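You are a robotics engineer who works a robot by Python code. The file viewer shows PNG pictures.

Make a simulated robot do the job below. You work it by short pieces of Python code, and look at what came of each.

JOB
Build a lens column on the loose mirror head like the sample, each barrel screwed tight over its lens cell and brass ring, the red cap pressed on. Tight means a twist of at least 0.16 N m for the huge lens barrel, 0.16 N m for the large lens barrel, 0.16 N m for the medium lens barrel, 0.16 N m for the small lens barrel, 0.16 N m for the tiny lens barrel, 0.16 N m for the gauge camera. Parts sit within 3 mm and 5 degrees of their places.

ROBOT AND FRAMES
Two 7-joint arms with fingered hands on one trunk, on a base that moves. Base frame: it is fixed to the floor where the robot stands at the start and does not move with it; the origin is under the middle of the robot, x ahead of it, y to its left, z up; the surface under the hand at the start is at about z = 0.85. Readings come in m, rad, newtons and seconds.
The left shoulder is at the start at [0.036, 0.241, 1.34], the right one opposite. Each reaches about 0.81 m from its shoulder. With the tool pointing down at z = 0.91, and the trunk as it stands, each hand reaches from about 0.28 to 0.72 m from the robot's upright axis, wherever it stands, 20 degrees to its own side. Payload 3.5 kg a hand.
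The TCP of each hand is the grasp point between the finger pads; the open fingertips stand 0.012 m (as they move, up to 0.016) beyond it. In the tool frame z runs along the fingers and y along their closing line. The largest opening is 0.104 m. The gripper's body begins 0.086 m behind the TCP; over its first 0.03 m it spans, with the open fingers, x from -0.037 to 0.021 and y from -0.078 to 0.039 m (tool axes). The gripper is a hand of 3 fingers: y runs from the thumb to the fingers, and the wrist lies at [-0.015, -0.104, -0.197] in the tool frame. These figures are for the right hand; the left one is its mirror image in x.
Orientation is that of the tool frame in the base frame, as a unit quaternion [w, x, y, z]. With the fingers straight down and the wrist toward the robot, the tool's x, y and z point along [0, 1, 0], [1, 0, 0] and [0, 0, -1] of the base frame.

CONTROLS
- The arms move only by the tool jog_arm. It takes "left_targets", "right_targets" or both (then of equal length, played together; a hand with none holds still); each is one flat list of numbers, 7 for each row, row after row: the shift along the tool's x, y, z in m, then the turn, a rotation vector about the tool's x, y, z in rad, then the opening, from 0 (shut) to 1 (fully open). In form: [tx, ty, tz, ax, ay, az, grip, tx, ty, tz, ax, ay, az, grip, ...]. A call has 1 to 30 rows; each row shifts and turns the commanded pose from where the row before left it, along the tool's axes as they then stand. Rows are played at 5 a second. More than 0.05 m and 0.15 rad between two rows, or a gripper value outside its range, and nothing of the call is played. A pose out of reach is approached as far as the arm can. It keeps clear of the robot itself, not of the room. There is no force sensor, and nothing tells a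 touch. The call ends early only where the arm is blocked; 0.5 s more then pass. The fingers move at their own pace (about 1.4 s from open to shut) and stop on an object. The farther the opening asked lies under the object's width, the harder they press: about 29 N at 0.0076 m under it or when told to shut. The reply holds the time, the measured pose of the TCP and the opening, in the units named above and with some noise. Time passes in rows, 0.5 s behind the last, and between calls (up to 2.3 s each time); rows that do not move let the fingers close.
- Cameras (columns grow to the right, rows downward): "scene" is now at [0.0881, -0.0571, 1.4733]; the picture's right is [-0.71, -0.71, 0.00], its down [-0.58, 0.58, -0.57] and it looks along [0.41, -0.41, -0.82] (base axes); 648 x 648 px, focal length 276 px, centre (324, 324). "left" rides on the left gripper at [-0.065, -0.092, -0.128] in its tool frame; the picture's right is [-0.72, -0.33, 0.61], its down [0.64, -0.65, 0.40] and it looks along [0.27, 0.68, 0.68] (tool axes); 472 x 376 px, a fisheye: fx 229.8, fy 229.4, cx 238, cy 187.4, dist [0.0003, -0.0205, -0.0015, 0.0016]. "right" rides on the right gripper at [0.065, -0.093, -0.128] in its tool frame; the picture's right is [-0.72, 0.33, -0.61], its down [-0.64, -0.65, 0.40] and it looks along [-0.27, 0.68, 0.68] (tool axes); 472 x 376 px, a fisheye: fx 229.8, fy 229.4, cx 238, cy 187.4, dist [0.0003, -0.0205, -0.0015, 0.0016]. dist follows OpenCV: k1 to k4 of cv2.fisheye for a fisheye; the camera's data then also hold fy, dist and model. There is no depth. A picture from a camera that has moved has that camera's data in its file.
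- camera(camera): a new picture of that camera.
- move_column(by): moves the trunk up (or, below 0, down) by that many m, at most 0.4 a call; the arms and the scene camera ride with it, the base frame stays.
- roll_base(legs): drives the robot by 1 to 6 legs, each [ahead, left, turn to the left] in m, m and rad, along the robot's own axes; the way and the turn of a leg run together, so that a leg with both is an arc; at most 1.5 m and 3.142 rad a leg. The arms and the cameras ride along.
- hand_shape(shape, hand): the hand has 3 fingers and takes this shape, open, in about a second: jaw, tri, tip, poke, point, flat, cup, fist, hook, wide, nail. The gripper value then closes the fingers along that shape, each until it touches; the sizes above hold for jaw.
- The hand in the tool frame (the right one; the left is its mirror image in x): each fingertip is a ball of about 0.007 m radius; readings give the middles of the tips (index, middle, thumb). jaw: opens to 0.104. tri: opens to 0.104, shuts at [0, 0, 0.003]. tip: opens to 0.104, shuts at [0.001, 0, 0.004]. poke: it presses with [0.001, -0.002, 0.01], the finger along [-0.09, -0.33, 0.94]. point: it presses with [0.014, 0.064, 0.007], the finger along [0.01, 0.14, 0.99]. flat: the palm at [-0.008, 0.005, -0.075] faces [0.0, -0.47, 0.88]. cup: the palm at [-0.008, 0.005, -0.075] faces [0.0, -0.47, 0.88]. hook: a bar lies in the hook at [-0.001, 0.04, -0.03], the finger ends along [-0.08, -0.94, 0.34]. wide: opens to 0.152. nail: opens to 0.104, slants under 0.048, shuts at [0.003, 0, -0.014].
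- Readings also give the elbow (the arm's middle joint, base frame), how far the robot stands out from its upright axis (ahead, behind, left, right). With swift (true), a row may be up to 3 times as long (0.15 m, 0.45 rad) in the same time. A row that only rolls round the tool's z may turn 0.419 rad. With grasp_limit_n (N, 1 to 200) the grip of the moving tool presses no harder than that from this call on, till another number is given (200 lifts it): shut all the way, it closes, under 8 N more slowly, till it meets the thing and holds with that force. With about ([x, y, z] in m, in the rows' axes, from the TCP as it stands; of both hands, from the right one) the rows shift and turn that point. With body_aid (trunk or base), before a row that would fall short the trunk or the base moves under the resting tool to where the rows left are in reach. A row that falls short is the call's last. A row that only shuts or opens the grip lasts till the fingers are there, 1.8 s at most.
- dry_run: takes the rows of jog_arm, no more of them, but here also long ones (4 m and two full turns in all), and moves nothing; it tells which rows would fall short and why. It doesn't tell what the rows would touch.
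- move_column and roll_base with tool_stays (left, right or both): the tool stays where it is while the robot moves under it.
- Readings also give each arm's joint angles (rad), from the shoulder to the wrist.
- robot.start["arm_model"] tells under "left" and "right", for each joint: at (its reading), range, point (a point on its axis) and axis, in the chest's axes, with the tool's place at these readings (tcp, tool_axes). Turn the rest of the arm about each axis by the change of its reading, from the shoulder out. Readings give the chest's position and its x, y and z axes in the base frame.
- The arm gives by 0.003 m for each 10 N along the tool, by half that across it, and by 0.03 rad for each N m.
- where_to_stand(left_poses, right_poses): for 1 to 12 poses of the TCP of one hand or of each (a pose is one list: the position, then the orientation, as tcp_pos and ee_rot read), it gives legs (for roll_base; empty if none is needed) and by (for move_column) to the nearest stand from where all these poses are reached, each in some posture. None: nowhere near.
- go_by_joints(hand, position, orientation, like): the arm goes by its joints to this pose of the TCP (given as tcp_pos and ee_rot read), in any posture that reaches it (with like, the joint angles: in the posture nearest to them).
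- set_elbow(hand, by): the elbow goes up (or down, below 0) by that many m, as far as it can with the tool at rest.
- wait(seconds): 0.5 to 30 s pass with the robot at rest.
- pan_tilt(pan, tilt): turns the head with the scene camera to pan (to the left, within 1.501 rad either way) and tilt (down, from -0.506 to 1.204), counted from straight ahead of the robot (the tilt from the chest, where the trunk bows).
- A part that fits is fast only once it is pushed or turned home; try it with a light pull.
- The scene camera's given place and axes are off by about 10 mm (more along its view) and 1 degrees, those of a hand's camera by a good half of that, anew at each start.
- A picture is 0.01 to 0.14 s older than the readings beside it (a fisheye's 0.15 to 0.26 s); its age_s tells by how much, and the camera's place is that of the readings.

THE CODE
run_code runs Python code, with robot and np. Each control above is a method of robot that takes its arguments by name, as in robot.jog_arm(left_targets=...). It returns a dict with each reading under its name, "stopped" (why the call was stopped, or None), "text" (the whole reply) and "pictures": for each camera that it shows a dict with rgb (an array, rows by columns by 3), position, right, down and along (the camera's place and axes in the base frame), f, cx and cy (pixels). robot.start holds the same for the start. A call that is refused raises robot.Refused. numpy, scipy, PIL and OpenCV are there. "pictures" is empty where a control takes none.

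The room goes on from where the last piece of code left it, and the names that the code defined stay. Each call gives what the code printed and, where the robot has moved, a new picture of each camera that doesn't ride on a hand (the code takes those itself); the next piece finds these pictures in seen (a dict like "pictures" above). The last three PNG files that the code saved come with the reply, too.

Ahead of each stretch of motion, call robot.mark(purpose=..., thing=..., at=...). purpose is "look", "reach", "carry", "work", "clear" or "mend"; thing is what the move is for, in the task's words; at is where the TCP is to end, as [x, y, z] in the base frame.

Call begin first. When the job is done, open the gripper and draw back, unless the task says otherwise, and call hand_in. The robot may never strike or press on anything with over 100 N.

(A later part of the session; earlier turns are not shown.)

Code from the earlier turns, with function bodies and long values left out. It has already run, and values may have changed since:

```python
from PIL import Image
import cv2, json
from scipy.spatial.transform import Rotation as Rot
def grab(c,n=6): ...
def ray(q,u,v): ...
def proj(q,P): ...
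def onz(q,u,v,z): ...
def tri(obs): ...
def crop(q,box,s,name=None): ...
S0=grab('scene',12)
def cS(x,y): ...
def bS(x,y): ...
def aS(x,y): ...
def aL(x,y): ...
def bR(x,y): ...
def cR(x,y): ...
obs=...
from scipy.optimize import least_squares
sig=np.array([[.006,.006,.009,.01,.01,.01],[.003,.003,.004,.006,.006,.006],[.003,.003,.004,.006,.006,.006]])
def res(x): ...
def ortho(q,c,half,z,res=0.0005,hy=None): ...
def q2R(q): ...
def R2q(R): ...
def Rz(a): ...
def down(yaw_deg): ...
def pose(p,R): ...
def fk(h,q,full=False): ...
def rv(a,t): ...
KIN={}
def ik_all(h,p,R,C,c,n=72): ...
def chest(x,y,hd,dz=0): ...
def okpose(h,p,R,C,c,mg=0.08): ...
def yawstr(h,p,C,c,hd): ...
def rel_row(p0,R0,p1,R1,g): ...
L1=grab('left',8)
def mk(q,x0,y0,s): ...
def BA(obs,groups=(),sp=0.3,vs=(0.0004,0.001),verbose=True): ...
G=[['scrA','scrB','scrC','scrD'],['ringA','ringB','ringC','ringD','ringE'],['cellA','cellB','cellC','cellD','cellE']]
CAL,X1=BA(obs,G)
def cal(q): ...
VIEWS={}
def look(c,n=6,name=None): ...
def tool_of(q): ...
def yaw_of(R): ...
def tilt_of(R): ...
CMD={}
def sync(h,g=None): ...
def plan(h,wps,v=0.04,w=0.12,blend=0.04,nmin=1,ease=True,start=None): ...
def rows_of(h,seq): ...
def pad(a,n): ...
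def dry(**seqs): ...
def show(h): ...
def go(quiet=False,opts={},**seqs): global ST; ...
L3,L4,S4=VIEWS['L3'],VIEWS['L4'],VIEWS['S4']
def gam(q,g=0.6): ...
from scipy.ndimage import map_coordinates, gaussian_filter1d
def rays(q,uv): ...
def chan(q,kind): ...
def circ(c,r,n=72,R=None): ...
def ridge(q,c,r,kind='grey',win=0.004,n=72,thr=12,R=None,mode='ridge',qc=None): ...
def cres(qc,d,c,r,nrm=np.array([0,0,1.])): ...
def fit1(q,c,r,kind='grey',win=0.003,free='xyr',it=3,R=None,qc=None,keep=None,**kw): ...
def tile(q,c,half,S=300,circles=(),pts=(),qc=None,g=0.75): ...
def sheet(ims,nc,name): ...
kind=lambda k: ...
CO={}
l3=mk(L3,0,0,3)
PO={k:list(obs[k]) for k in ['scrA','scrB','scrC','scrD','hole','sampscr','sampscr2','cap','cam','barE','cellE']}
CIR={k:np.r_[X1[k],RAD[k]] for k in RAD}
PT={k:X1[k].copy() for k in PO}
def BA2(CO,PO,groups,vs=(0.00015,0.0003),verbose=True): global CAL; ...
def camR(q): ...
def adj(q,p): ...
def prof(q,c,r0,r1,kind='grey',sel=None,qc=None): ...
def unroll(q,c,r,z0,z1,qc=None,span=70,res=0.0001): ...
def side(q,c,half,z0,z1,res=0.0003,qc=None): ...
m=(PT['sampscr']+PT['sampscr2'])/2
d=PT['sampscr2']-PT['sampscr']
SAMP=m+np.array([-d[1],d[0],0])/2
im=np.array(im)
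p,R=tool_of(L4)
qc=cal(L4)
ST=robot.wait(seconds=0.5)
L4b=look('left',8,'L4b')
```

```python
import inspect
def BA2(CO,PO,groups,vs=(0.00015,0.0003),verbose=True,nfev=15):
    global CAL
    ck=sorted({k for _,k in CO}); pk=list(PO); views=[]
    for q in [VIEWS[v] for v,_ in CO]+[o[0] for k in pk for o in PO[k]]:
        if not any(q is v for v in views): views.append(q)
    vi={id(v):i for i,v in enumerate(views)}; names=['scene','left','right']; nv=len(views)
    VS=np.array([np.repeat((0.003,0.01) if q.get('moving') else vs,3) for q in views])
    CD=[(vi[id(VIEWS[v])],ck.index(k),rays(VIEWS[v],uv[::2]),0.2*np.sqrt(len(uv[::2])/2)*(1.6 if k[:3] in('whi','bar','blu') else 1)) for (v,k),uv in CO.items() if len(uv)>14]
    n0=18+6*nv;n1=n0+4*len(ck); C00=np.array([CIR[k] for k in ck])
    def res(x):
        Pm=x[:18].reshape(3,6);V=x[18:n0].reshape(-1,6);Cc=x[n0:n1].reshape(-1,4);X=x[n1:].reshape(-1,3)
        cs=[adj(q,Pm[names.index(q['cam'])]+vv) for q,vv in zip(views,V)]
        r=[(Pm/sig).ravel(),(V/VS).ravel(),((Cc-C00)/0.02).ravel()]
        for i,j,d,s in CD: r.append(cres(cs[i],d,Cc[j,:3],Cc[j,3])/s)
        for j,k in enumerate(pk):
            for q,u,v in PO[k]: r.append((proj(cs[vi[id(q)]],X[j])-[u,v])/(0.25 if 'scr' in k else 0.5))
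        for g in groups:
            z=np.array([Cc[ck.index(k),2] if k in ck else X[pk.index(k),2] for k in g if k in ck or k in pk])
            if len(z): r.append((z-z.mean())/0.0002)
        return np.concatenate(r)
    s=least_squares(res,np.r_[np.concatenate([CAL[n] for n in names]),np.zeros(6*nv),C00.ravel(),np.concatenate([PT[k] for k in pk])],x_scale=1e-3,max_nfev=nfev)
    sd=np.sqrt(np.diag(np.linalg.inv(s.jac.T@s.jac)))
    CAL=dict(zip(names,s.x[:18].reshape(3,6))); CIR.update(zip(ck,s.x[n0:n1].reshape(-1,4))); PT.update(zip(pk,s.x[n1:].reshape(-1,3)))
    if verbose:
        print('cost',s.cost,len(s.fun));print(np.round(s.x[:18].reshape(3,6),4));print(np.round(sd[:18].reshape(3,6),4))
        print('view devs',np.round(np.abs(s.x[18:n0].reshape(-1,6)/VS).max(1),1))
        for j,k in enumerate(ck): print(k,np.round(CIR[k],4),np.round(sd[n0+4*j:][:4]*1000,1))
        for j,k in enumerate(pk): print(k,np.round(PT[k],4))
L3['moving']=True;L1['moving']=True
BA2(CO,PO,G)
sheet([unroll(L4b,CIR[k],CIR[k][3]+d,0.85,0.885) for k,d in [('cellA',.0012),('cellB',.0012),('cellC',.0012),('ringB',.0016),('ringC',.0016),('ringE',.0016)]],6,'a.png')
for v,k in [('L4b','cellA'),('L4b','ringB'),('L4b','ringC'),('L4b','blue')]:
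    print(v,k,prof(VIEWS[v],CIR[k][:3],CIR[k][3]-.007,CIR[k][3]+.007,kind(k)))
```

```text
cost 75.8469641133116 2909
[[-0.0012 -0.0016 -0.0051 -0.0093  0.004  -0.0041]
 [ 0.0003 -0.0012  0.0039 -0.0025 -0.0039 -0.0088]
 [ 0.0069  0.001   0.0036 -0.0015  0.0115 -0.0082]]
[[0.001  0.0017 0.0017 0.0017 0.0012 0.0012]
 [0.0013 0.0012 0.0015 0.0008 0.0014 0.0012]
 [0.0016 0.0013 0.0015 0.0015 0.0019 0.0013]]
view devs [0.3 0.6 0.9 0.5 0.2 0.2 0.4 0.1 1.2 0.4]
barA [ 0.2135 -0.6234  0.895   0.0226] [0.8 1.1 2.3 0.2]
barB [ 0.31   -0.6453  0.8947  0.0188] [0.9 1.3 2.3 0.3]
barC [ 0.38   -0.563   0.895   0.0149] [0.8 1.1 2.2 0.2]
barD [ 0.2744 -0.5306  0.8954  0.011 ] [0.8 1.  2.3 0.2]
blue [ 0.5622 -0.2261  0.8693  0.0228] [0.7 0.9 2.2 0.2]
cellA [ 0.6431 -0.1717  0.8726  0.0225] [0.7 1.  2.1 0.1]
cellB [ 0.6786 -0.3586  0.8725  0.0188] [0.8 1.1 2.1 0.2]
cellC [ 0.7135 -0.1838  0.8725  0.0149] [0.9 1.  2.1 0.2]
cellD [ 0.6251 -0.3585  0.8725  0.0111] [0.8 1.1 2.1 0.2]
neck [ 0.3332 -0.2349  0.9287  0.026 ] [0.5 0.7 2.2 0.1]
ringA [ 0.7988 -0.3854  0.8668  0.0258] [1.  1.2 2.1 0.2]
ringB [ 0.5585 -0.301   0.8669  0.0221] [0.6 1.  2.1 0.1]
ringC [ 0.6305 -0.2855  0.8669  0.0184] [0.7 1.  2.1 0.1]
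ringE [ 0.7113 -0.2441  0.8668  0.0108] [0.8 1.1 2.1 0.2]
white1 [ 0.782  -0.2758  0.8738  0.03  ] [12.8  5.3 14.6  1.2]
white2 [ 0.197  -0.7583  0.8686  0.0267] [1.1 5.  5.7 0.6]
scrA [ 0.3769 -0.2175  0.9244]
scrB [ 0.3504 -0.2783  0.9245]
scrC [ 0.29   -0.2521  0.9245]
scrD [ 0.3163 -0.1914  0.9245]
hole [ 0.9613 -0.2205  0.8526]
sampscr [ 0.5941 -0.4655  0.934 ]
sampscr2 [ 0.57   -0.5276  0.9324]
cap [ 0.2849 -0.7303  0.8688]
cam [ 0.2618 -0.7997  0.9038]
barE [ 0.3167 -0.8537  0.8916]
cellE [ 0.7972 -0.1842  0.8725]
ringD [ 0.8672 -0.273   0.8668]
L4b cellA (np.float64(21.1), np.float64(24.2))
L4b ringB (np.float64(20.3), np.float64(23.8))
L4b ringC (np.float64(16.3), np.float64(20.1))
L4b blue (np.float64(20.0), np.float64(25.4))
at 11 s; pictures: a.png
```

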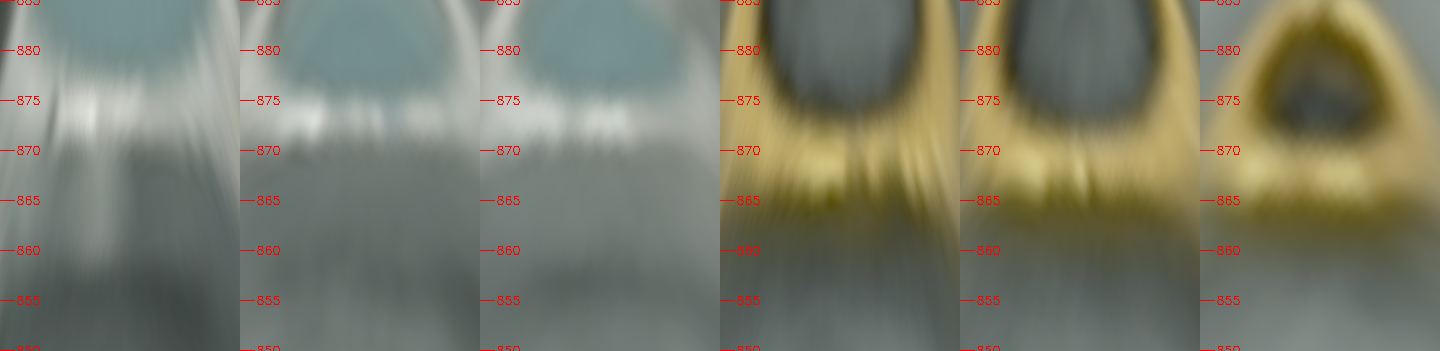

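```python
def go(quiet=False,opts={},settle=0,**seqs):
    global ST
    n=max(len(s) for s in seqs.values())+settle; seqs={h:pad(s,n) for h,s in seqs.items()}
    for i in range(0,n,30):
        r=robot.jog_arm(**{h+'_targets':rows_of(h,s[i:i+30]) for h,s in seqs.items()},**opts); ST=r
        for h,s in seqs.items(): CMD[h]=list(s[i:i+30][-1])
        extra=[l for l in r['text'].split('\n') if not l.startswith(('t:','left_','right_','trunk','robot x','stands','chest','head','left joints allow','right joints allow'))]
        if r['stopped'] or extra: print('STOPPED',r['stopped'],extra)
        if r['stopped']: break
    if not quiet:
        for h in seqs: show(h)
    return not r['stopped']
def look(c,n=6,name=None):
    q=grab(c,n); q['cam']=c; q['_R']=camR(q)
    if c!='scene': q['tips']=np.array(ST[c+'_fingertips'])
    if name: VIEWS[name]=q
    return q
def tipcirc(q):
    p,R=tool_of(q); qc=cal(q); out=[]
    for t in q['tips']:
        X=p+R@t; d=X-qc['position']; d/=np.linalg.norm(d); a=np.cross(d,[0,0,1]);a/=np.linalg.norm(a); out.append(circ(X,0.007,30,np.stack([a,np.cross(d,a),d],1)))
    return out
sync('left')
OFF={'left':np.array([0.002,0,0]),'right':np.array([-0.002,0,0])}
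R=down(-35); c=CIR['cellA'][:3]; p=c-R@OFF['left']; p[2]=0.8730
go(left=plan('left',[(p,R,0.62)],v=0.02),settle=2)
q=look('left',6,'L5'); x,uv,e=fit1(q,c,CIR['cellA'][3],'grey',0.003,'xyz'); print(np.round((x-CIR['cellA'])*1e3,1),len(uv),e)
x,uv,e=fit1(q,c,CIR['cellA'][3],'grey',0.003,'xy'); print(np.round((x-CIR['cellA'])*1e3,1),len(uv),e); CO['L5','cellA']=uv
sheet([tile(q,c,0.05,800,tipcirc(q),uv)],1,'a.png');crop(q,(0,0,472,376),3,'b.png')
```

```text
left t 12.6 cmd [ 0.6419 -0.1734  0.873 ] read-cmd [ 2.4  0.9 -0.2] cam-cmd [0.8 0.7 0.1] rot [-0.14 -0.09  0.19] yaw -34.8 w 0.0663
   tips [[-0.0059, 0.0393, 0.0041], [0.0108, 0.0398, 0.004], [0.0007, -0.0399, 0.003]] q [1.107, 1.384, -1.491, 2.138, 0.51, -1.049, 1.466] elb [0.5921, 0.1554, 1.1749]
[-0.3  1.  -0.3  0. ] 53 0.2028364032136972
[-0.6  1.   0.   0. ] 52 0.194925125870393
at 13 s; pictures: scene, a.png, b.png
```

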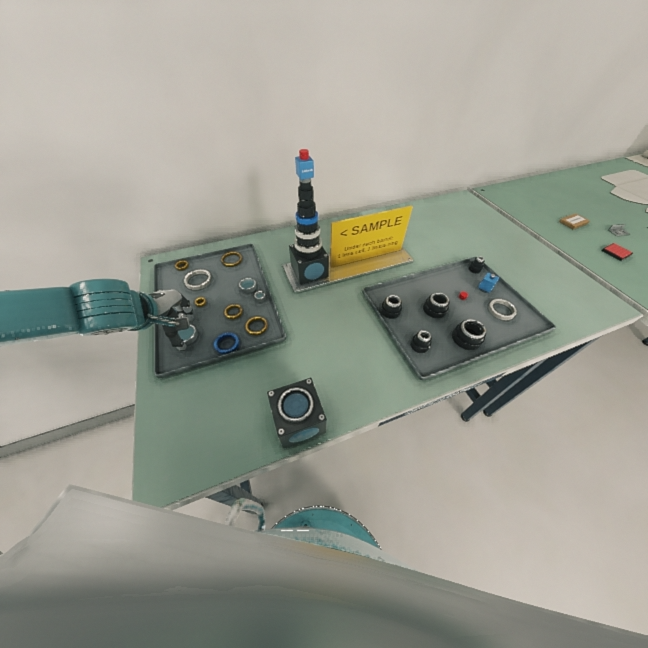

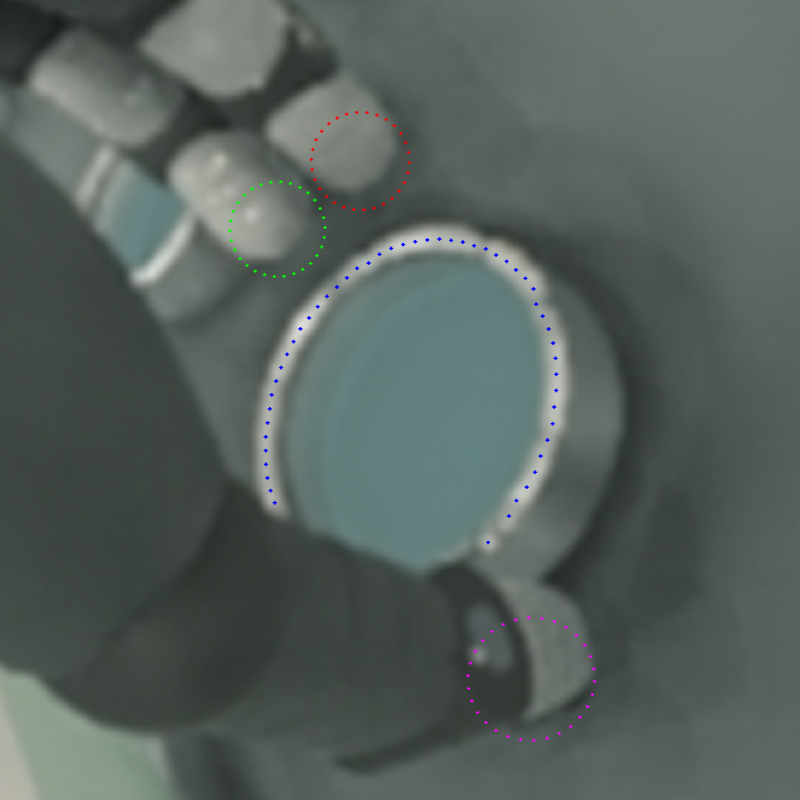

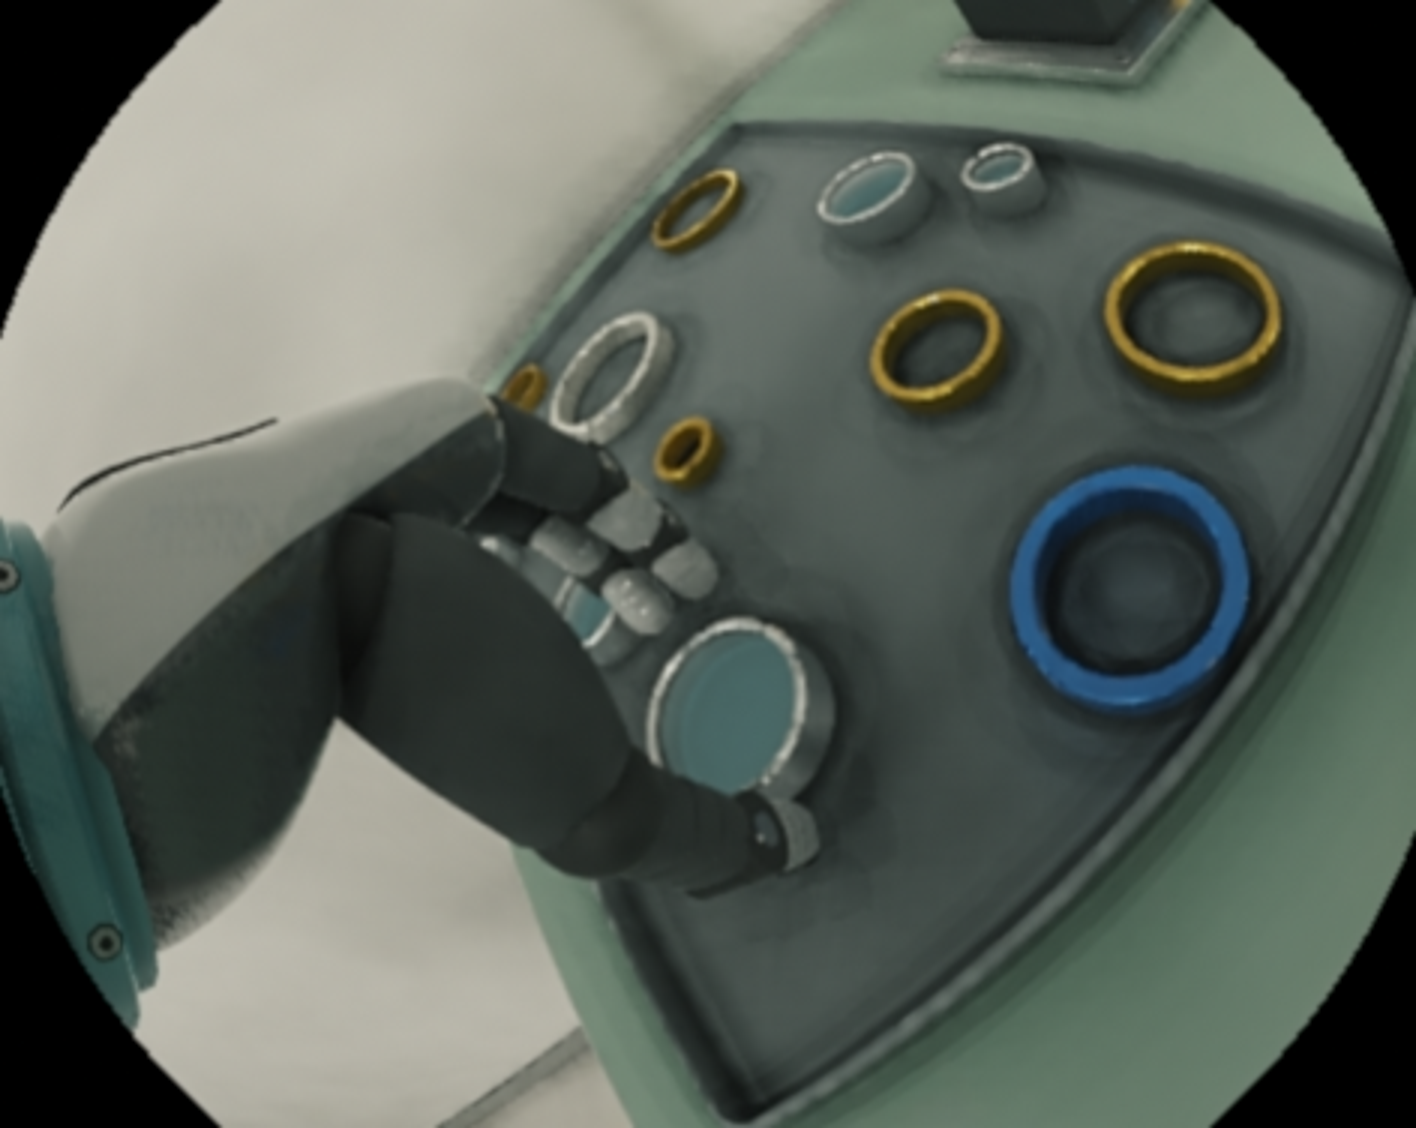

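```python
L5=VIEWS['L5']
for k in ['cellB','cellD','ringA','ringB','ringC','ringE','blue']:
    b=fit1(L5,CIR[k][:3],CIR[k][3],kind(k),0.004,'xy'); CO['L5',k]=b[1]
    print(k,np.round((b[0]-CIR[k])*1e3,1),len(b[1]),round(b[2],2))
qc=cal(L5); c=CIR['cellA'][:3]; u0=proj(qc,c); s_=800/(2*0.05/np.linalg.norm(c-qc['position'])*qc['f'])
p,R=tool_of(L5)
PK=[(L5,p+R@t,u0+(np.array(uv)-399.5)/s_,0.8) for t,uv in zip(L5['tips'],[(352,147),(266,216),(538,658)])]
def BA2(CO,PO,groups,vs=(0.00015,0.0003),verbose=True,nfev=15):
    global CAL
    ck=sorted({k for _,k in CO}); pk=list(PO); views=[]
    for q in [VIEWS[v] for v,_ in CO]+[o[0] for k in pk for o in PO[k]]:
        if not any(q is v for v in views): views.append(q)
    vi={id(v):i for i,v in enumerate(views)}; names=['scene','left','right']; nv=len(views)
    VS=np.array([np.repeat((0.003,0.01) if q.get('moving') else vs,3) for q in views])
    CD=[(vi[id(VIEWS[v])],ck.index(k),rays(VIEWS[v],uv[::2]),0.2*np.sqrt(len(uv[::2])/2)*(1.6 if k[:3] in('whi','bar','blu') else 1)) for (v,k),uv in CO.items() if len(uv)>14]
    n0=18+6*nv;n1=n0+4*len(ck); C00=np.array([CIR[k] for k in ck])
    def res(x):
        Pm=x[:18].reshape(3,6);V=x[18:n0].reshape(-1,6);Cc=x[n0:n1].reshape(-1,4);X=x[n1:].reshape(-1,3)
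        cs=[adj(q,Pm[names.index(q['cam'])]+vv) for q,vv in zip(views,V)]
        r=[(Pm/sig).ravel(),(V/VS).ravel(),((Cc-C00)/0.02).ravel()]
        for i,j,d,s in CD: r.append(cres(cs[i],d,Cc[j,:3],Cc[j,3])/s)
        for j,k in enumerate(pk):
            for q,u,v in PO[k]: r.append((proj(cs[vi[id(q)]],X[j])-[u,v])/(0.25 if 'scr' in k else 0.5))
        for q,Xk,uv,s in PK: r.append((proj(adj(q,Pm[names.index(q['cam'])]),Xk)-uv)/s)
        for g in groups:
            z=np.array([Cc[ck.index(k),2] if k in ck else X[pk.index(k),2] for k in g if k in ck or k in pk])
            if len(z): r.append((z-z.mean())/0.0002)
        return np.concatenate(r)
    s=least_squares(res,np.r_[np.concatenate([CAL[n] for n in names]),np.zeros(6*nv),C00.ravel(),np.concatenate([PT[k] for k in pk])],x_scale=1e-3,max_nfev=nfev)
    sd=np.sqrt(np.diag(np.linalg.inv(s.jac.T@s.jac)))
    CAL=dict(zip(names,s.x[:18].reshape(3,6))); CIR.update(zip(ck,s.x[n0:n1].reshape(-1,4))); PT.update(zip(pk,s.x[n1:].reshape(-1,3)))
    if verbose:
        print('cost',s.cost,len(s.fun));print(np.round(s.x[:18].reshape(3,6),4));print(np.round(sd[:18].reshape(3,6),4))
        print('view devs',np.round(np.abs(s.x[18:n0].reshape(-1,6)/VS).max(1),1))
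        for j,k in enumerate(ck): print(k,np.round(CIR[k],4),np.round(sd[n0+4*j:][:4]*1000,1))
        for j,k in enumerate(pk): print(k,np.round(PT[k],4))
BA2(CO,PO,G)
x,uv,e=fit1(L5,CIR['cellA'][:3],CIR['cellA'][3],'grey',0.003,'xy'); print('in tool',R.T@(x[:3]-p))
```

```text
cellB [-0.9  2.2  0.   0. ] 72 0.16
cellD [-0.5  2.   0.   0. ] 72 0.15
ringA [-2.7  3.2  0.   0. ] 68 0.23
ringB [-0.2  1.5  0.   0. ] 71 0.27
ringC [-0.6  1.4  0.   0. ] 72 0.27
ringE [-1.   1.3  0.   0. ] 72 0.15
blue [-0.1  1.1  0.   0. ] 71 0.23
cost 101.12897314375702 3197
[[-0.0022  0.0003 -0.0037 -0.0089  0.0032 -0.0064]
 [ 0.0009  0.0009  0.0057 -0.0031 -0.0053 -0.011 ]
 [ 0.0051  0.0008  0.0054 -0.0003  0.0109 -0.01  ]]
[[0.0009 0.0012 0.0009 0.0016 0.0012 0.0009]
 [0.0003 0.0004 0.0007 0.0007 0.0008 0.0007]
 [0.001  0.0009 0.0007 0.0014 0.0018 0.0011]]
view devs [0.3 0.7 1.3 0.6 0.3 0.3 0.4 0.3 2.3 2.6 0.4]
barA [ 0.2149 -0.6228  0.8927  0.0226] [0.6 0.9 1.3 0.2]
barB [ 0.3115 -0.6445  0.8924  0.0188] [0.8 0.9 1.3 0.3]
barC [ 0.3813 -0.562   0.8926  0.0149] [0.7 0.7 1.1 0.2]
barD [ 0.2756 -0.5298  0.8931  0.011 ] [0.6 0.6 1.3 0.2]
blue [ 0.563  -0.2244  0.8663  0.0229] [0.5 0.4 1.  0.1]
cellA [ 0.644  -0.1698  0.8695  0.0226] [0.6 0.4 0.8 0.1]
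cellB [ 0.6801 -0.357   0.8695  0.0189] [0.7 0.6 0.8 0.1]
cellC [ 0.7146 -0.1818  0.8695  0.015 ] [0.7 0.5 0.8 0.2]
cellD [ 0.6264 -0.357   0.8695  0.0112] [0.6 0.6 0.8 0.1]
neck [ 0.3337 -0.2338  0.926   0.026 ] [0.5 0.4 1.1 0.1]
ringA [ 0.8005 -0.3835  0.8637  0.0258] [0.9 0.6 0.8 0.2]
ringB [ 0.5595 -0.2995  0.8639  0.0221] [0.5 0.4 0.8 0.1]
ringC [ 0.6316 -0.2838  0.8639  0.0184] [0.6 0.4 0.8 0.1]
ringE [ 0.7126 -0.2421  0.8638  0.0108] [0.7 0.5 0.8 0.1]
white1 [ 0.7819 -0.2732  0.8727  0.03  ] [12.8  5.2 14.5  1.2]
white2 [ 0.1987 -0.7579  0.8662  0.0267] [0.8 4.9 5.4 0.6]
scrA [ 0.3774 -0.2162  0.9218]
scrB [ 0.3511 -0.2771  0.9218]
scrC [ 0.2905 -0.2511  0.9218]
scrD [ 0.3167 -0.1902  0.9218]
hole [ 0.9627 -0.2179  0.8496]
sampscr [ 0.5954 -0.464   0.9314]
sampscr2 [ 0.5713 -0.5261  0.9299]
cap [ 0.2865 -0.7296  0.8666]
cam [ 0.2635 -0.799   0.9017]
barE [ 0.3186 -0.8529  0.8895]
cellE [ 0.7984 -0.182   0.8695]
ringD [ 0.8687 -0.2707  0.8638]
in tool [ 0.00329811 -0.00122962  0.00353683]
at 13 s; pictures: none, as the robot has not moved
```

```python
sync('left'); p,R,_=CMD['left']
p2=p+R@np.array([0.0013,-0.0012,0.0035])
go(left=[(p2,R,0.55),(p2,R,0.0)],opts=dict(grasp_limit_n=10),settle=1)
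q=look('left',6,'L6'); p,R=tool_of(q); x,uv,e=fit1(q,CIR['cellA'][:3],CIR['cellA'][3],'grey',0.003,'xy'); print('in tool',R.T@(x[:3]-p),len(uv),e,x-CIR['cellA'])
for k in ['cellB','cellD','ringA','ringB','ringC','ringE','blue']:
    b=fit1(q,CIR[k][:3],CIR[k][3],kind(k),0.004,'xy'); CO['L6',k]=b[1]
    print(k,np.round((b[0]-CIR[k])*1e3,1),len(b[1]),round(b[2],2))
sheet([tile(q,x[:3],0.05,800,tipcirc(q),uv)],1,'a.png')
```

```text
left t 14.5 cmd [ 0.6425 -0.1709  0.8696] read-cmd [ 1.5 -1.1  0.9] cam-cmd [-0.1  0.4 -0.3] rot [-0.09  0.05 -0.06] yaw -34.9 w 0.039
   tips [[-0.0057, 0.0254, 0.0042], [0.0111, 0.0252, 0.0039], [0.0002, -0.0309, 0.0027]] q [1.098, 1.389, -1.494, 2.138, 0.499, -1.04, 1.473] elb [0.5901, 0.1581, 1.1749]
in tool [ 0.00029658 -0.00109507 -0.00025692] 48 0.2823953376978747 [-0.00224243  0.00016928  0.          0.        ]
cellB [-1.5  1.2  0.   0. ] 72 0.15
cellD [-1.  1.  0.  0.] 72 0.12
ringA [-3.6  2.   0.   0. ] 68 0.27
ringB [-0.6  0.7  0.   0. ] 72 0.28
ringC [-1.1  0.6  0.   0. ] 72 0.2
ringE [-1.9  0.3  0.   0. ] 72 0.22
blue [-0.4  0.2  0.   0. ] 65 0.32
at 15 s; pictures: scene, a.png
```

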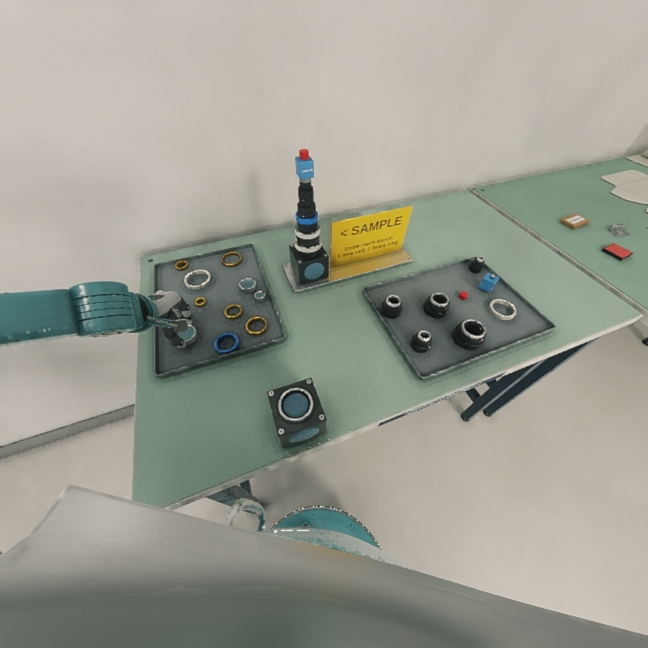

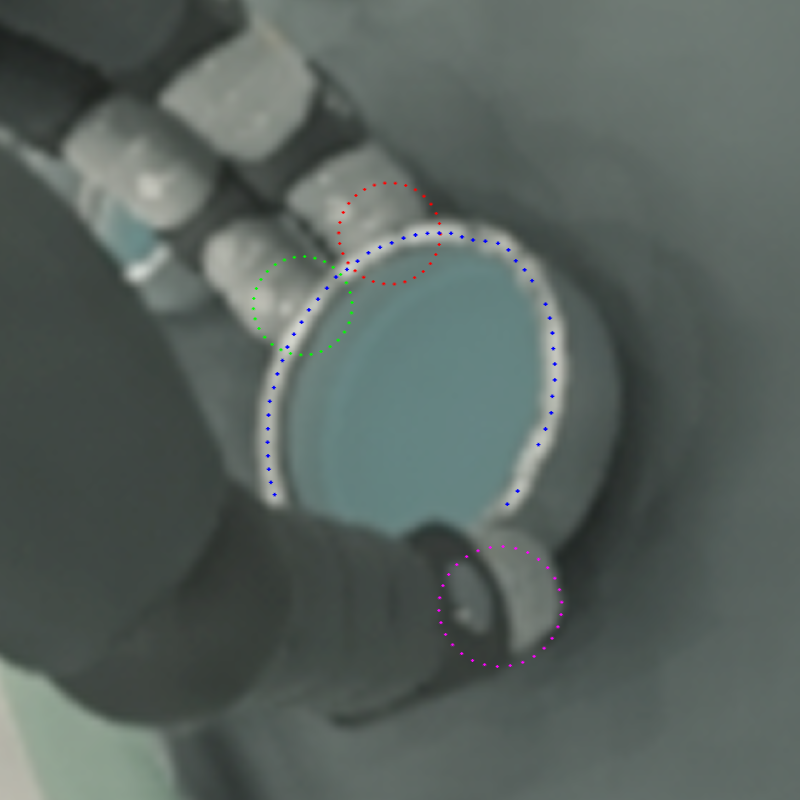

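```python
def chest_now(): return np.array(ST['chest axes']).T,np.array(ST['chest position'])
C,c=chest_now(); H=CIR['neck'][:3]
def ystr(h,p,C,c): return ''.join('#' if okpose(h,p,down(y),C,c) else '.' for y in range(-270,180,10))
print(' '*17+'-270     -180     -90      0        90')
for z in [0.935,0.97,1.0,1.04,1.07,1.11,1.14]:
    print('col %.3f      L'%z,ystr('left',[H[0],H[1],z],C,c),' R',ystr('right',[H[0],H[1],z],C,c))
POS={k:v[:3] for k,v in CIR.items()}; POS.update(PT)
for k in ['ringA','white1','cellB','ringB','cellC','ringC','blue','cellD','ringD','cellE','ringE']:
    print('%-14s L'%k,ystr('left',[*POS[k][:2],0.866],C,c))
for k in ['barA','barB','barC','barD','barE','white2','cam','cap']:
    print('%-14s R'%k,ystr('right',[*POS[k][:2],0.875],C,c))
HA=np.degrees(np.arctan2(*(PT['scrA']+PT['scrB']-PT['scrC']-PT['scrD'])[1::-1])); print('head yaw',HA)
def holdR(yaw,tilt):   # tilt: degrees below the horizontal; fingers come from the left
    return down(yaw)@Rot.from_rotvec([0,-np.radians(90-tilt),0]).as_matrix()
for tilt in [10,20,30,40,50]:
    R=holdR(HA,tilt); r=ik_all('left',[H[0],H[1],0.89],R,C,c)
    print(tilt,np.round(R[:,2],2),None if r is None else (np.round(r[0][np.argmax(r[1])],2),r[1].max().round(2),np.round(r[3],2),(r[1]>0.05).sum()))
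```

```text
                 -270     -180     -90      0        90
col 0.935      L ##############...........####################  R #######................####################..
col 0.970      L ##############............###################  R #######................####################..
col 1.000      L #############.............###################  R #######.................###################..
col 1.040      L #############.............###################  R #######.................###################..
col 1.070      L ##############............###################  R #######..................##################..
col 1.110      L ##############.............##################  R #######..................##################..
col 1.140      L ###############............##################  R ######...................#################...
ringA          L .....................######..................
white1         L .................################............
cellB          L ..............###################............
ringB          L #############################################
cellC          L #####.....###############################....
ringC          L ####...#################################...##
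blue           L #############################################
cellD          L ............######################...........
ringD          L ......................#######................
cellE          L ................####################.........
ringE          L #...........#########################........
barA           R .........#########################...........
barB           R ..............################...............
barC           R ...............################..............
barD           R ##.....###############################.....##
barE           R .............................................
white2         R ..............#############..................
cam            R ...................###.......................
cap            R ................###########..................
head yaw -23.232443185192928
10 [-0.39 -0.9  -0.17] (array([-0.76, -0.02, -0.11,  2.2 ,  1.78, -0.3 , -0.47]), np.float64(0.31), array([ 0.11,  0.21, -0.3 ]), np.int64(51))
20 [-0.37 -0.86 -0.34] (array([-0.79, -0.17, -0.06,  2.33,  1.08, -0.42,  0.03]), np.float64(0.19), array([ 0.11,  0.2 , -0.27]), np.int64(51))
30 [-0.34 -0.8  -0.5 ] (array([-0.81, -0.32, -0.06,  2.44,  0.68, -0.6 ,  0.18]), np.float64(0.08), array([ 0.11,  0.19, -0.23]), np.int64(58))
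40 [-0.3  -0.7  -0.64] None
50 [-0.25 -0.59 -0.77] None
at 15 s; pictures: none, as the robot has not moved
```

```python
HELD=np.array([0.0003,-0.0011,-0.0003])   # top centre of the held part, tool frame
def wdist(h,seq):
    C,c=chest_now(); K=KIN[h]; W=np.array([C.T@(p+R@K['wt']-c) for p,R,g in seq]); d=np.linalg.norm(W-K['S'],axis=1); return np.round([d.min(),d.max()],3)
sync('left'); p,R,_=CMD['left']; Rp=down(-152)
s=plan('left',[(p+[0,0,0.04],None,None),([0.52,-0.25,0.965],down(-85),None),(H+[0,0,0.044]-Rp@HELD,Rp,None)],v=0.035,w=0.13,blend=0.03)
print(wdist('left',s)); dry(left=s)
robot.mark(purpose="carry",thing="huge lens cell",at=[float(H[0]),float(H[1]),0.934])
go(left=s,settle=3)
q=look('left',6,'L7'); S7=look('scene',6,'S7'); crop(q,(0,0,472,376),3,'a.png'); sheet([tile(q,H+[0,0,.02],0.07,750),tile(S7,H+[0,0,.02],0.07,750)],2,'b.png')
```

```text
[0.275 0.321]
19 rows: every row is in reach
left t 19.0 cmd [ 0.3326 -0.234   0.9697] read-cmd [ 0.5 -0.2  0.6] cam-cmd [ 1.4 -0.9  1.4] rot [ 0.41 -0.13  0.17] yaw -151.8 w 0.0387
   tips [[-0.0057, 0.0254, 0.0042], [0.0111, 0.0252, 0.0039], [0.0002, -0.0309, 0.0027]] q [1.443, 0.932, -1.51, 2.339, 1.588, -0.967, -0.354] elb [0.6068, 0.0152, 1.1689]
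at 19 s; pictures: scene, a.png, b.png
```

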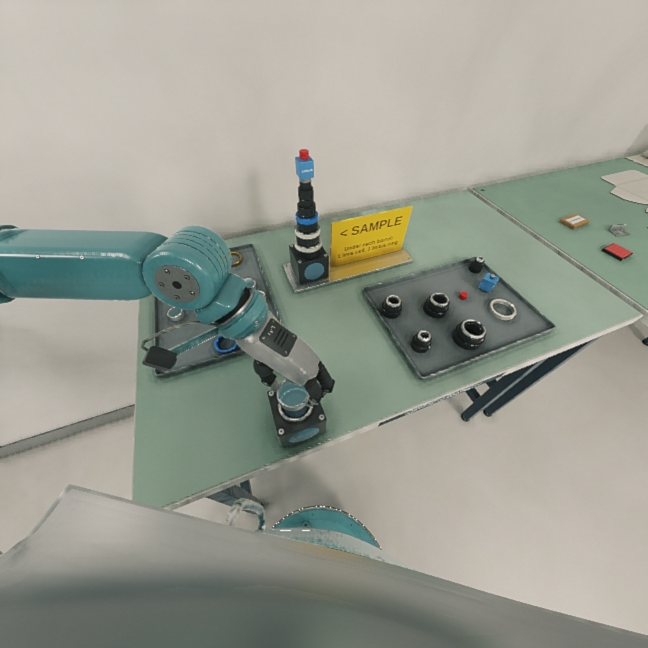

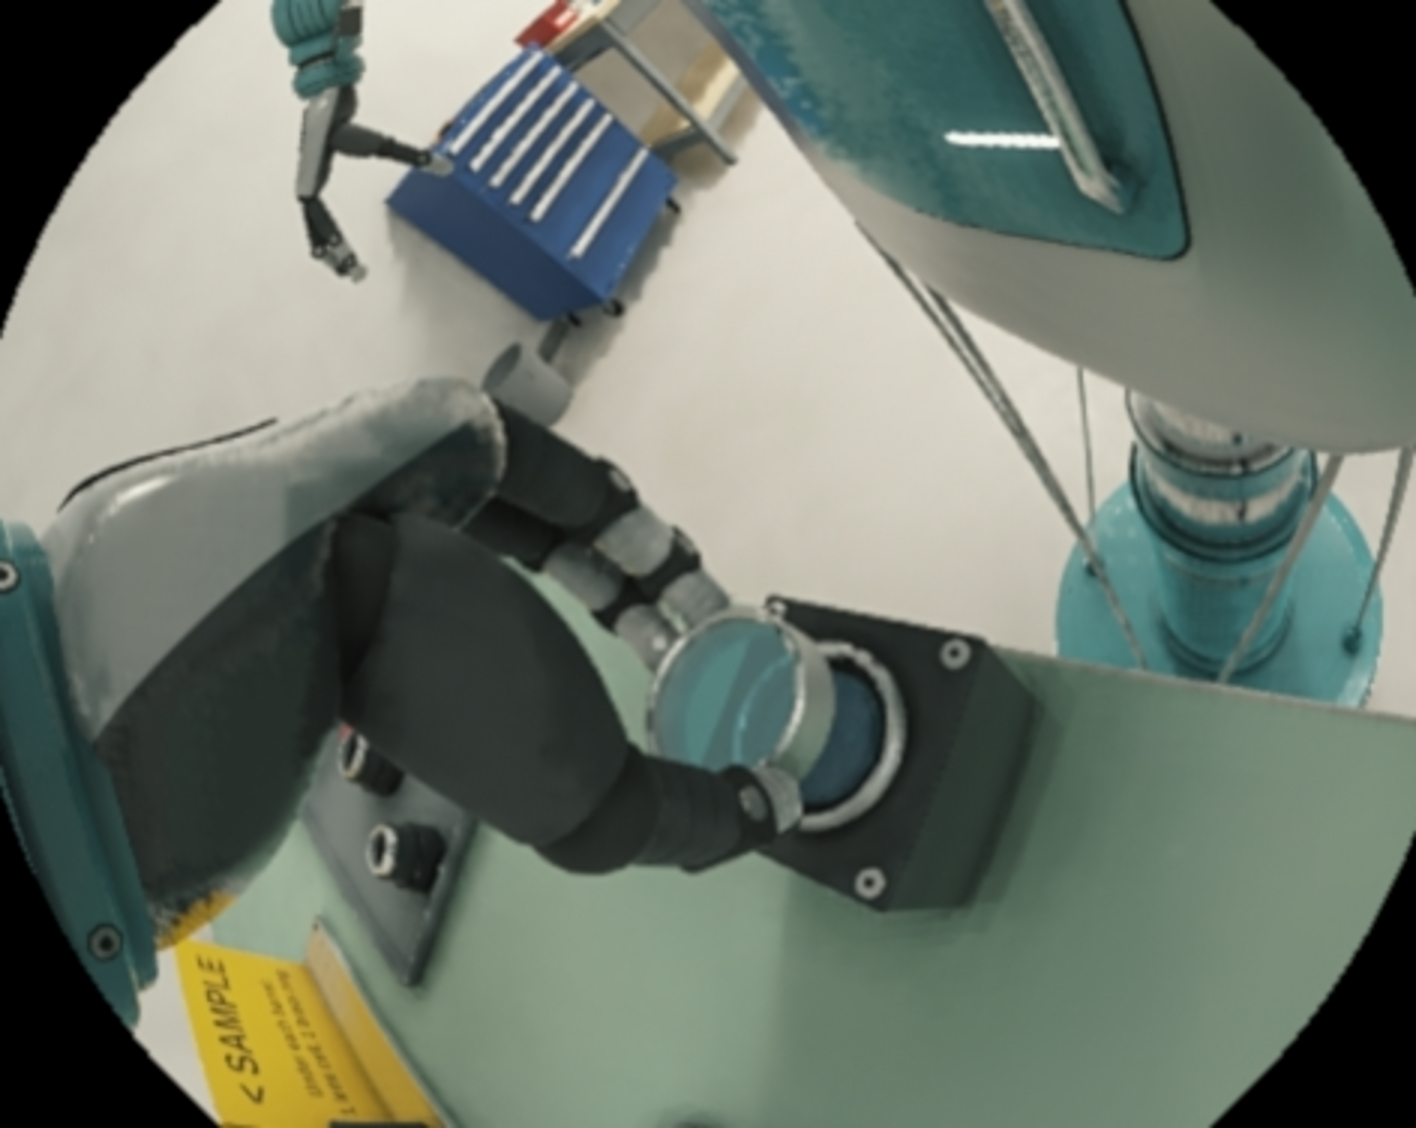

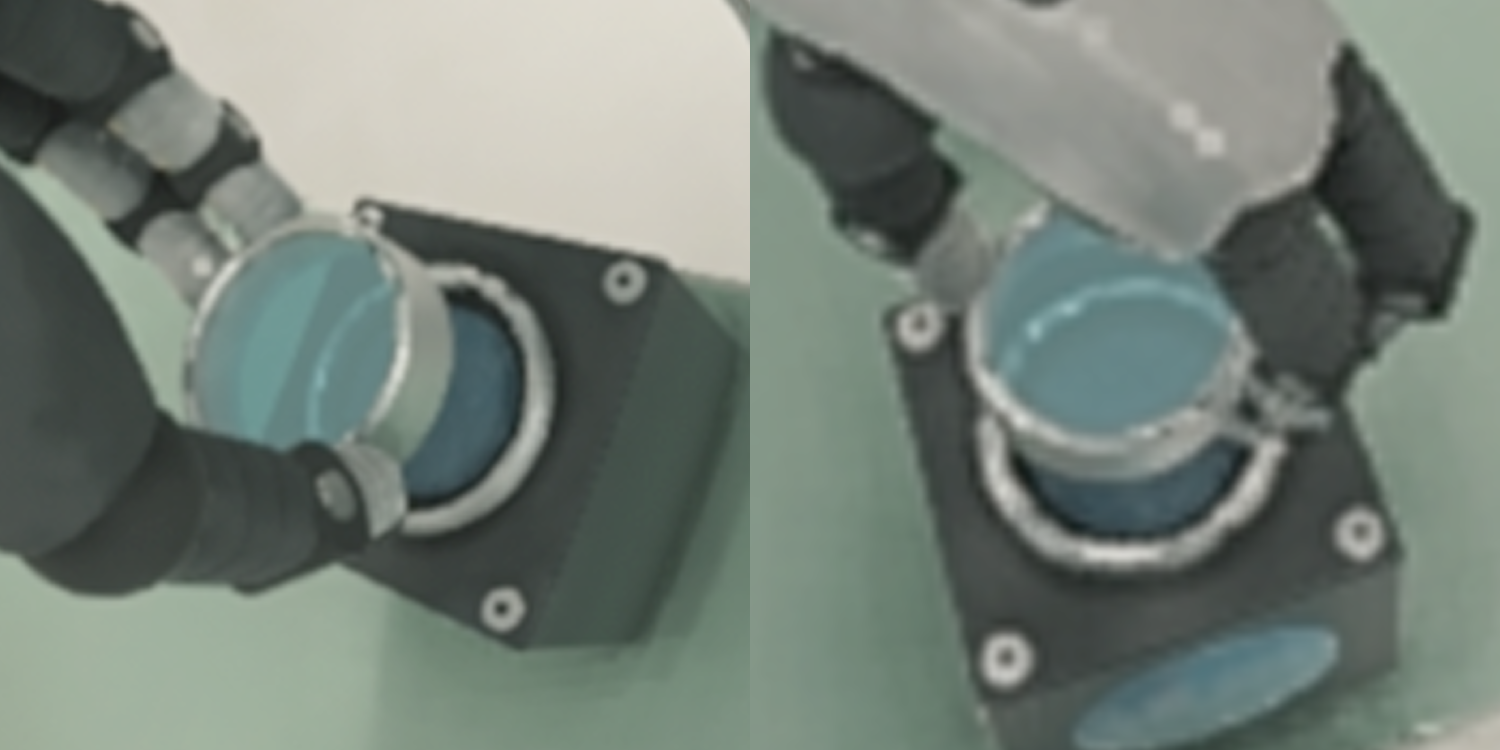

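```python
L7=VIEWS['L7']
def blob(q,X,rad=0.0058,qc=None):
    qc=qc or cal(q); u=proj(qc,X); I=chan(q,'grey'); rp=rad/np.linalg.norm(X-qc['position'])*qc['f']+0.6
    for _ in range(6):
        gx,gy=np.meshgrid(np.arange(-rp,rp+.01,.25),np.arange(-rp,rp+.01,.25)); m=np.hypot(gx,gy)<rp
        v=map_coordinates(I,[u[1]+gy-.5,u[0]+gx-.5],order=3); lo=np.percentile(v[m],15); hi=v[m].max(); w=np.clip((v-lo)/(hi-lo)-0.2,0,0.35)*m
        u=u+np.array([(w*gx).sum(),(w*gy).sum()])/w.sum()
    return u
for k in ['scrA','scrD']:
    u=blob(L7,PT[k]); print(k,u,proj(cal(L7),PT[k])); PO[k].append((L7,*u))
for k in ['scrA','scrB','scrC','scrD']:
    new=[]
    for q,u,v in PO[k]:
        if q is L3 or q is L1 or q is L7: new.append((q,u,v)); continue
        b=blob(q,PT[k]); print(k,q['cam'],np.round(b-[u,v],2)); new.append((q,*b))
    PO[k]=new
BA2(CO,PO,G,vs=(0.0003,0.0012))
H=CIR['neck'][:3]; sc=np.mean([PT['scr'+k] for k in 'ABCD'],0); print(sc,H)
p,R=tool_of(L7); c=p+R@HELD
im1=tile(L7,H,0.045,750,[circ(H,.0243),circ(H,.0277),circ(H-[0,0,.005],.0277)])
im2=tile(L7,c,0.045,750,[circ(c,.0212),circ(c,.0238),circ(c-[0,0,.014],.0238)])
sheet([im1,im2],2,'a.png')
```

```text
scrA [290.05574807 294.43421715] [292.85920323 295.29653867]
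scrD [319.34696484 214.95689423] [320.90962306 218.88524659]
scrA scene [-0.27 -1.02]
scrA left [0.12 0.16]
scrA right [ 0.14 -0.1 ]
scrA scene [-0.24 -1.09]
scrB scene [-0.02 -3.84]
scrB right [0.08 0.43]
scrB scene [-0.15 -1.37]
scrC scene [0.54 0.19]
scrC right [-0.18  0.19]
scrC scene [0.08 0.42]
scrD scene [0.06 0.23]
scrD left [0.17 0.34]
scrD right [-1.26 -1.18]
scrD scene [0.02 0.22]
cost 172.25526981135351 3460
[[-0.0017  0.0007 -0.0042 -0.0088  0.0034 -0.0059]
 [ 0.001   0.0007  0.0047 -0.0028 -0.0054 -0.0098]
 [ 0.0047  0.0004  0.0046 -0.0018  0.0109 -0.009 ]]
[[0.001  0.0013 0.0009 0.0021 0.0016 0.0014]
 [0.0004 0.0004 0.0006 0.0011 0.0013 0.0013]
 [0.0011 0.0009 0.0007 0.0017 0.0022 0.0016]]
view devs [0.6 1.1 1.4 0.6 0.4 0.3 0.4 0.2 0.9 1.  1.4 0.4 0.4]
barA [ 0.2137 -0.6216  0.8942  0.0225] [0.7 1.  1.3 0.2]
barB [ 0.31   -0.6434  0.8938  0.0187] [0.9 1.1 1.4 0.3]
barC [ 0.3801 -0.5614  0.8938  0.0149] [0.7 0.7 1.1 0.2]
barD [ 0.2744 -0.5291  0.8944  0.011 ] [0.7 0.7 1.3 0.2]
blue [ 0.5623 -0.2245  0.8667  0.0229] [0.4 0.3 0.9 0.1]
cellA [ 0.6433 -0.1699  0.87    0.0226] [0.5 0.3 0.8 0.1]
cellB [ 0.6791 -0.3571  0.8701  0.0189] [0.6 0.5 0.8 0.1]
cellC [ 0.7139 -0.1818  0.87    0.015 ] [0.7 0.5 0.8 0.2]
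cellD [ 0.6254 -0.357   0.87    0.0112] [0.5 0.5 0.8 0.1]
neck [ 0.3328 -0.2338  0.9269  0.026 ] [0.3 0.4 0.9 0.1]
ringA [ 0.7995 -0.3838  0.8641  0.0258] [0.8 0.7 0.8 0.2]
ringB [ 0.5587 -0.2995  0.8643  0.0221] [0.4 0.4 0.7 0.1]
ringC [ 0.6307 -0.284   0.8643  0.0184] [0.5 0.4 0.7 0.1]
ringE [ 0.7119 -0.2424  0.8642  0.0108] [0.6 0.4 0.8 0.1]
white1 [ 0.7814 -0.2734  0.8724  0.03  ] [12.8  5.2 14.5  1.2]
white2 [ 0.1972 -0.7568  0.8671  0.0267] [1.  4.9 5.4 0.6]
scrA [ 0.3767 -0.2166  0.9253]
scrB [ 0.3507 -0.2779  0.9257]
scrC [ 0.2883 -0.2506  0.9254]
scrD [ 0.3147 -0.1894  0.9257]
hole [ 0.9632 -0.2184  0.8487]
sampscr [ 0.5943 -0.464   0.9318]
sampscr2 [ 0.5704 -0.5262  0.9301]
cap [ 0.285  -0.728   0.8681]
cam [ 0.262  -0.7972  0.9031]
barE [ 0.3167 -0.851   0.8909]
cellE [ 0.7973 -0.1823  0.87  ]
ringD [ 0.8676 -0.2712  0.8642]
[ 0.33256992 -0.23361969  0.92551618] [ 0.33278513 -0.23382862  0.9268759 ]
at 19 s; pictures: a.png
```

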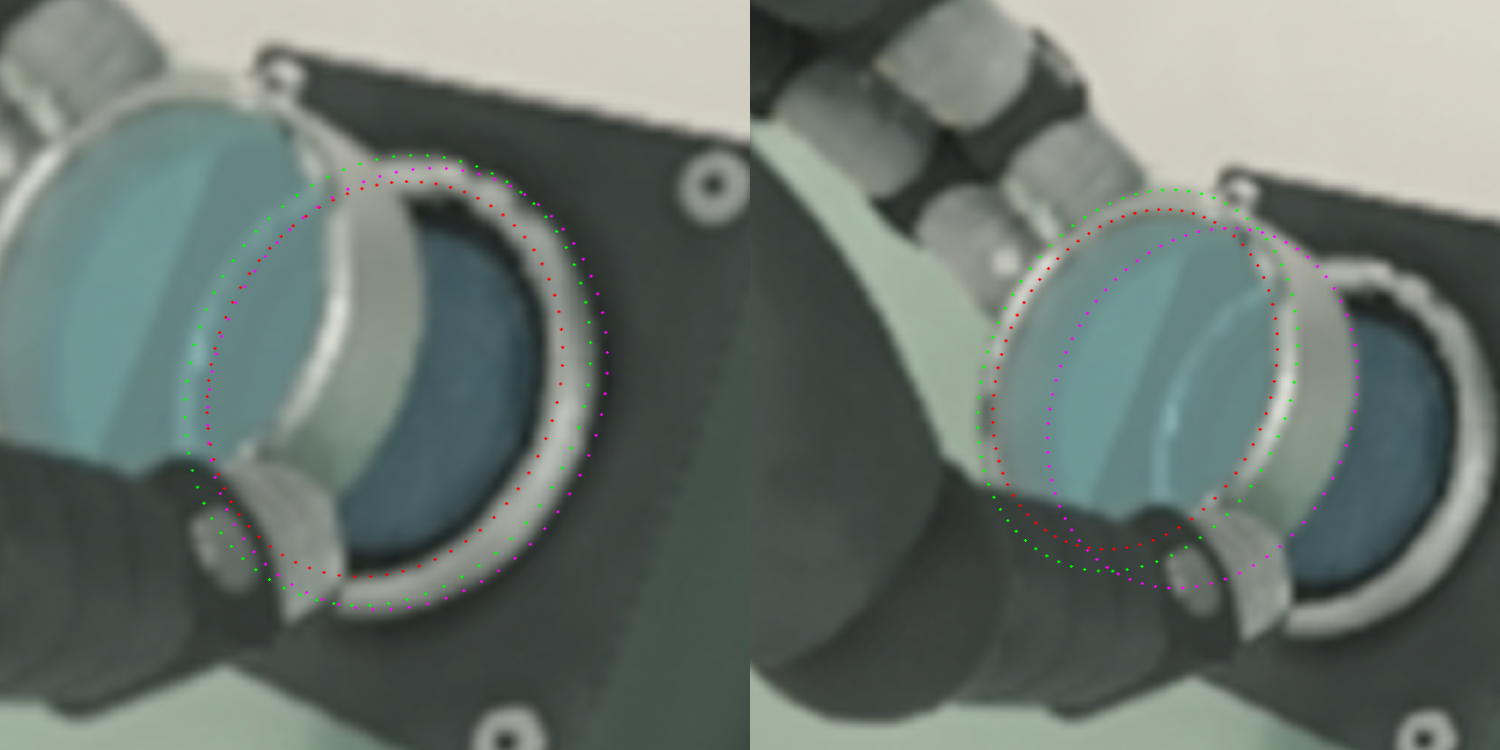

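```python
def screw(q,u0,z,qc=None):
    qc=qc or cal(q); X=onz(qc,*u0,z); x,uv,e=fit1(q,X,0.0024,'grey',0.0012,'xy',it=3,qc=qc,n=24,thr=8); return proj(qc,x[:3]),len(uv),e
for k in 'ABCD': PO['scr'+k]=list(obs['scr'+k])
PO['scrB'].append(l3(1321,832));PO['scrA'].append(l3(1168,1040))
for k,u0 in [('scrA',(870/3,882/3)),('scrD',(955/3,653/3))]:
    u,n,e=screw(L7,u0,0.922); print(k,u0,u,n,e); PO[k].append((L7,*u))
PO['scrC'].append((L7,777/3,608/3))
BA2(CO,PO,G,vs=(0.0003,0.0012))
H=CIR['neck'][:3]; sc=np.mean([PT['scr'+k] for k in 'ABCD'],0); print(sc,H)
p,R=tool_of(L7); c=p+R@HELD
im1=tile(L7,H,0.045,750,[circ(H,.0243),circ(H,.0277),circ(H-[0,0,.005],.0277)])
im2=tile(L7,c,0.045,750,[circ(c,.0212),circ(c,.0238),circ(c-[0,0,.014],.0238)])
sheet([im1,im2],2,'a.png')
```

```text
scrA (290.0, 294.0) [290.15445618 294.23930961] 21 0.38898564859928947
scrD (318.3333333333333, 217.66666666666666) [318.44248147 217.8187083 ] 24 0.36814033312335664
cost 107.94006804510803 3462
[[-0.0016 -0.0015 -0.0052 -0.0115  0.0037 -0.0059]
 [ 0.0012  0.0005  0.0042 -0.0031 -0.0063 -0.0107]
 [ 0.0053  0.0006  0.0039 -0.0016  0.0108 -0.0089]]
[[0.001  0.0013 0.0009 0.0021 0.0016 0.0014]
 [0.0004 0.0004 0.0006 0.0011 0.0013 0.0013]
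 [0.0011 0.0009 0.0007 0.0017 0.0022 0.0016]]
view devs [0.2 1.  1.4 0.5 0.4 0.3 0.4 0.2 0.9 1.1 1.4 0.5 0.9]
barA [ 0.2134 -0.6217  0.8951  0.0225] [0.7 1.  1.3 0.2]
barB [ 0.3097 -0.6435  0.8946  0.0187] [0.9 1.1 1.4 0.3]
barC [ 0.3799 -0.5616  0.8942  0.0149] [0.7 0.7 1.1 0.2]
barD [ 0.274  -0.5292  0.8954  0.011 ] [0.7 0.7 1.3 0.2]
blue [ 0.562  -0.2246  0.8673  0.0228] [0.4 0.3 0.9 0.1]
cellA [ 0.6429 -0.17    0.8706  0.0226] [0.5 0.3 0.8 0.1]
cellB [ 0.6789 -0.3572  0.8706  0.0189] [0.6 0.5 0.8 0.1]
cellC [ 0.7136 -0.1819  0.8705  0.015 ] [0.7 0.5 0.8 0.2]
cellD [ 0.6253 -0.3571  0.8706  0.0112] [0.5 0.5 0.8 0.1]
neck [ 0.3327 -0.2339  0.9278  0.026 ] [0.3 0.4 0.9 0.1]
ringA [ 0.7993 -0.3837  0.8647  0.0258] [0.8 0.7 0.8 0.2]
ringB [ 0.5584 -0.2996  0.8648  0.0221] [0.4 0.4 0.7 0.1]
ringC [ 0.6305 -0.2841  0.8648  0.0183] [0.5 0.4 0.7 0.1]
ringE [ 0.7116 -0.2424  0.8647  0.0108] [0.6 0.4 0.8 0.1]
white1 [ 0.7815 -0.2736  0.8726  0.03  ] [12.8  5.2 14.5  1.2]
white2 [ 0.1971 -0.757   0.8679  0.0267] [1.  4.9 5.5 0.6]
scrA [ 0.3765 -0.2166  0.9238]
scrB [ 0.35   -0.2772  0.9237]
scrC [ 0.2889 -0.2505  0.9238]
scrD [ 0.3158 -0.1906  0.9238]
hole [ 0.9624 -0.2184  0.8498]
sampscr [ 0.5943 -0.4642  0.9322]
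sampscr2 [ 0.5701 -0.5263  0.9307]
cap [ 0.2847 -0.7281  0.8689]
cam [ 0.2617 -0.7974  0.9038]
barE [ 0.3166 -0.8513  0.8915]
cellE [ 0.7972 -0.1824  0.8706]
ringD [ 0.8674 -0.2712  0.8647]
[ 0.33279008 -0.23371618  0.92378296] [ 0.33273779 -0.23389518  0.92776851]
at 19 s; pictures: a.png
```

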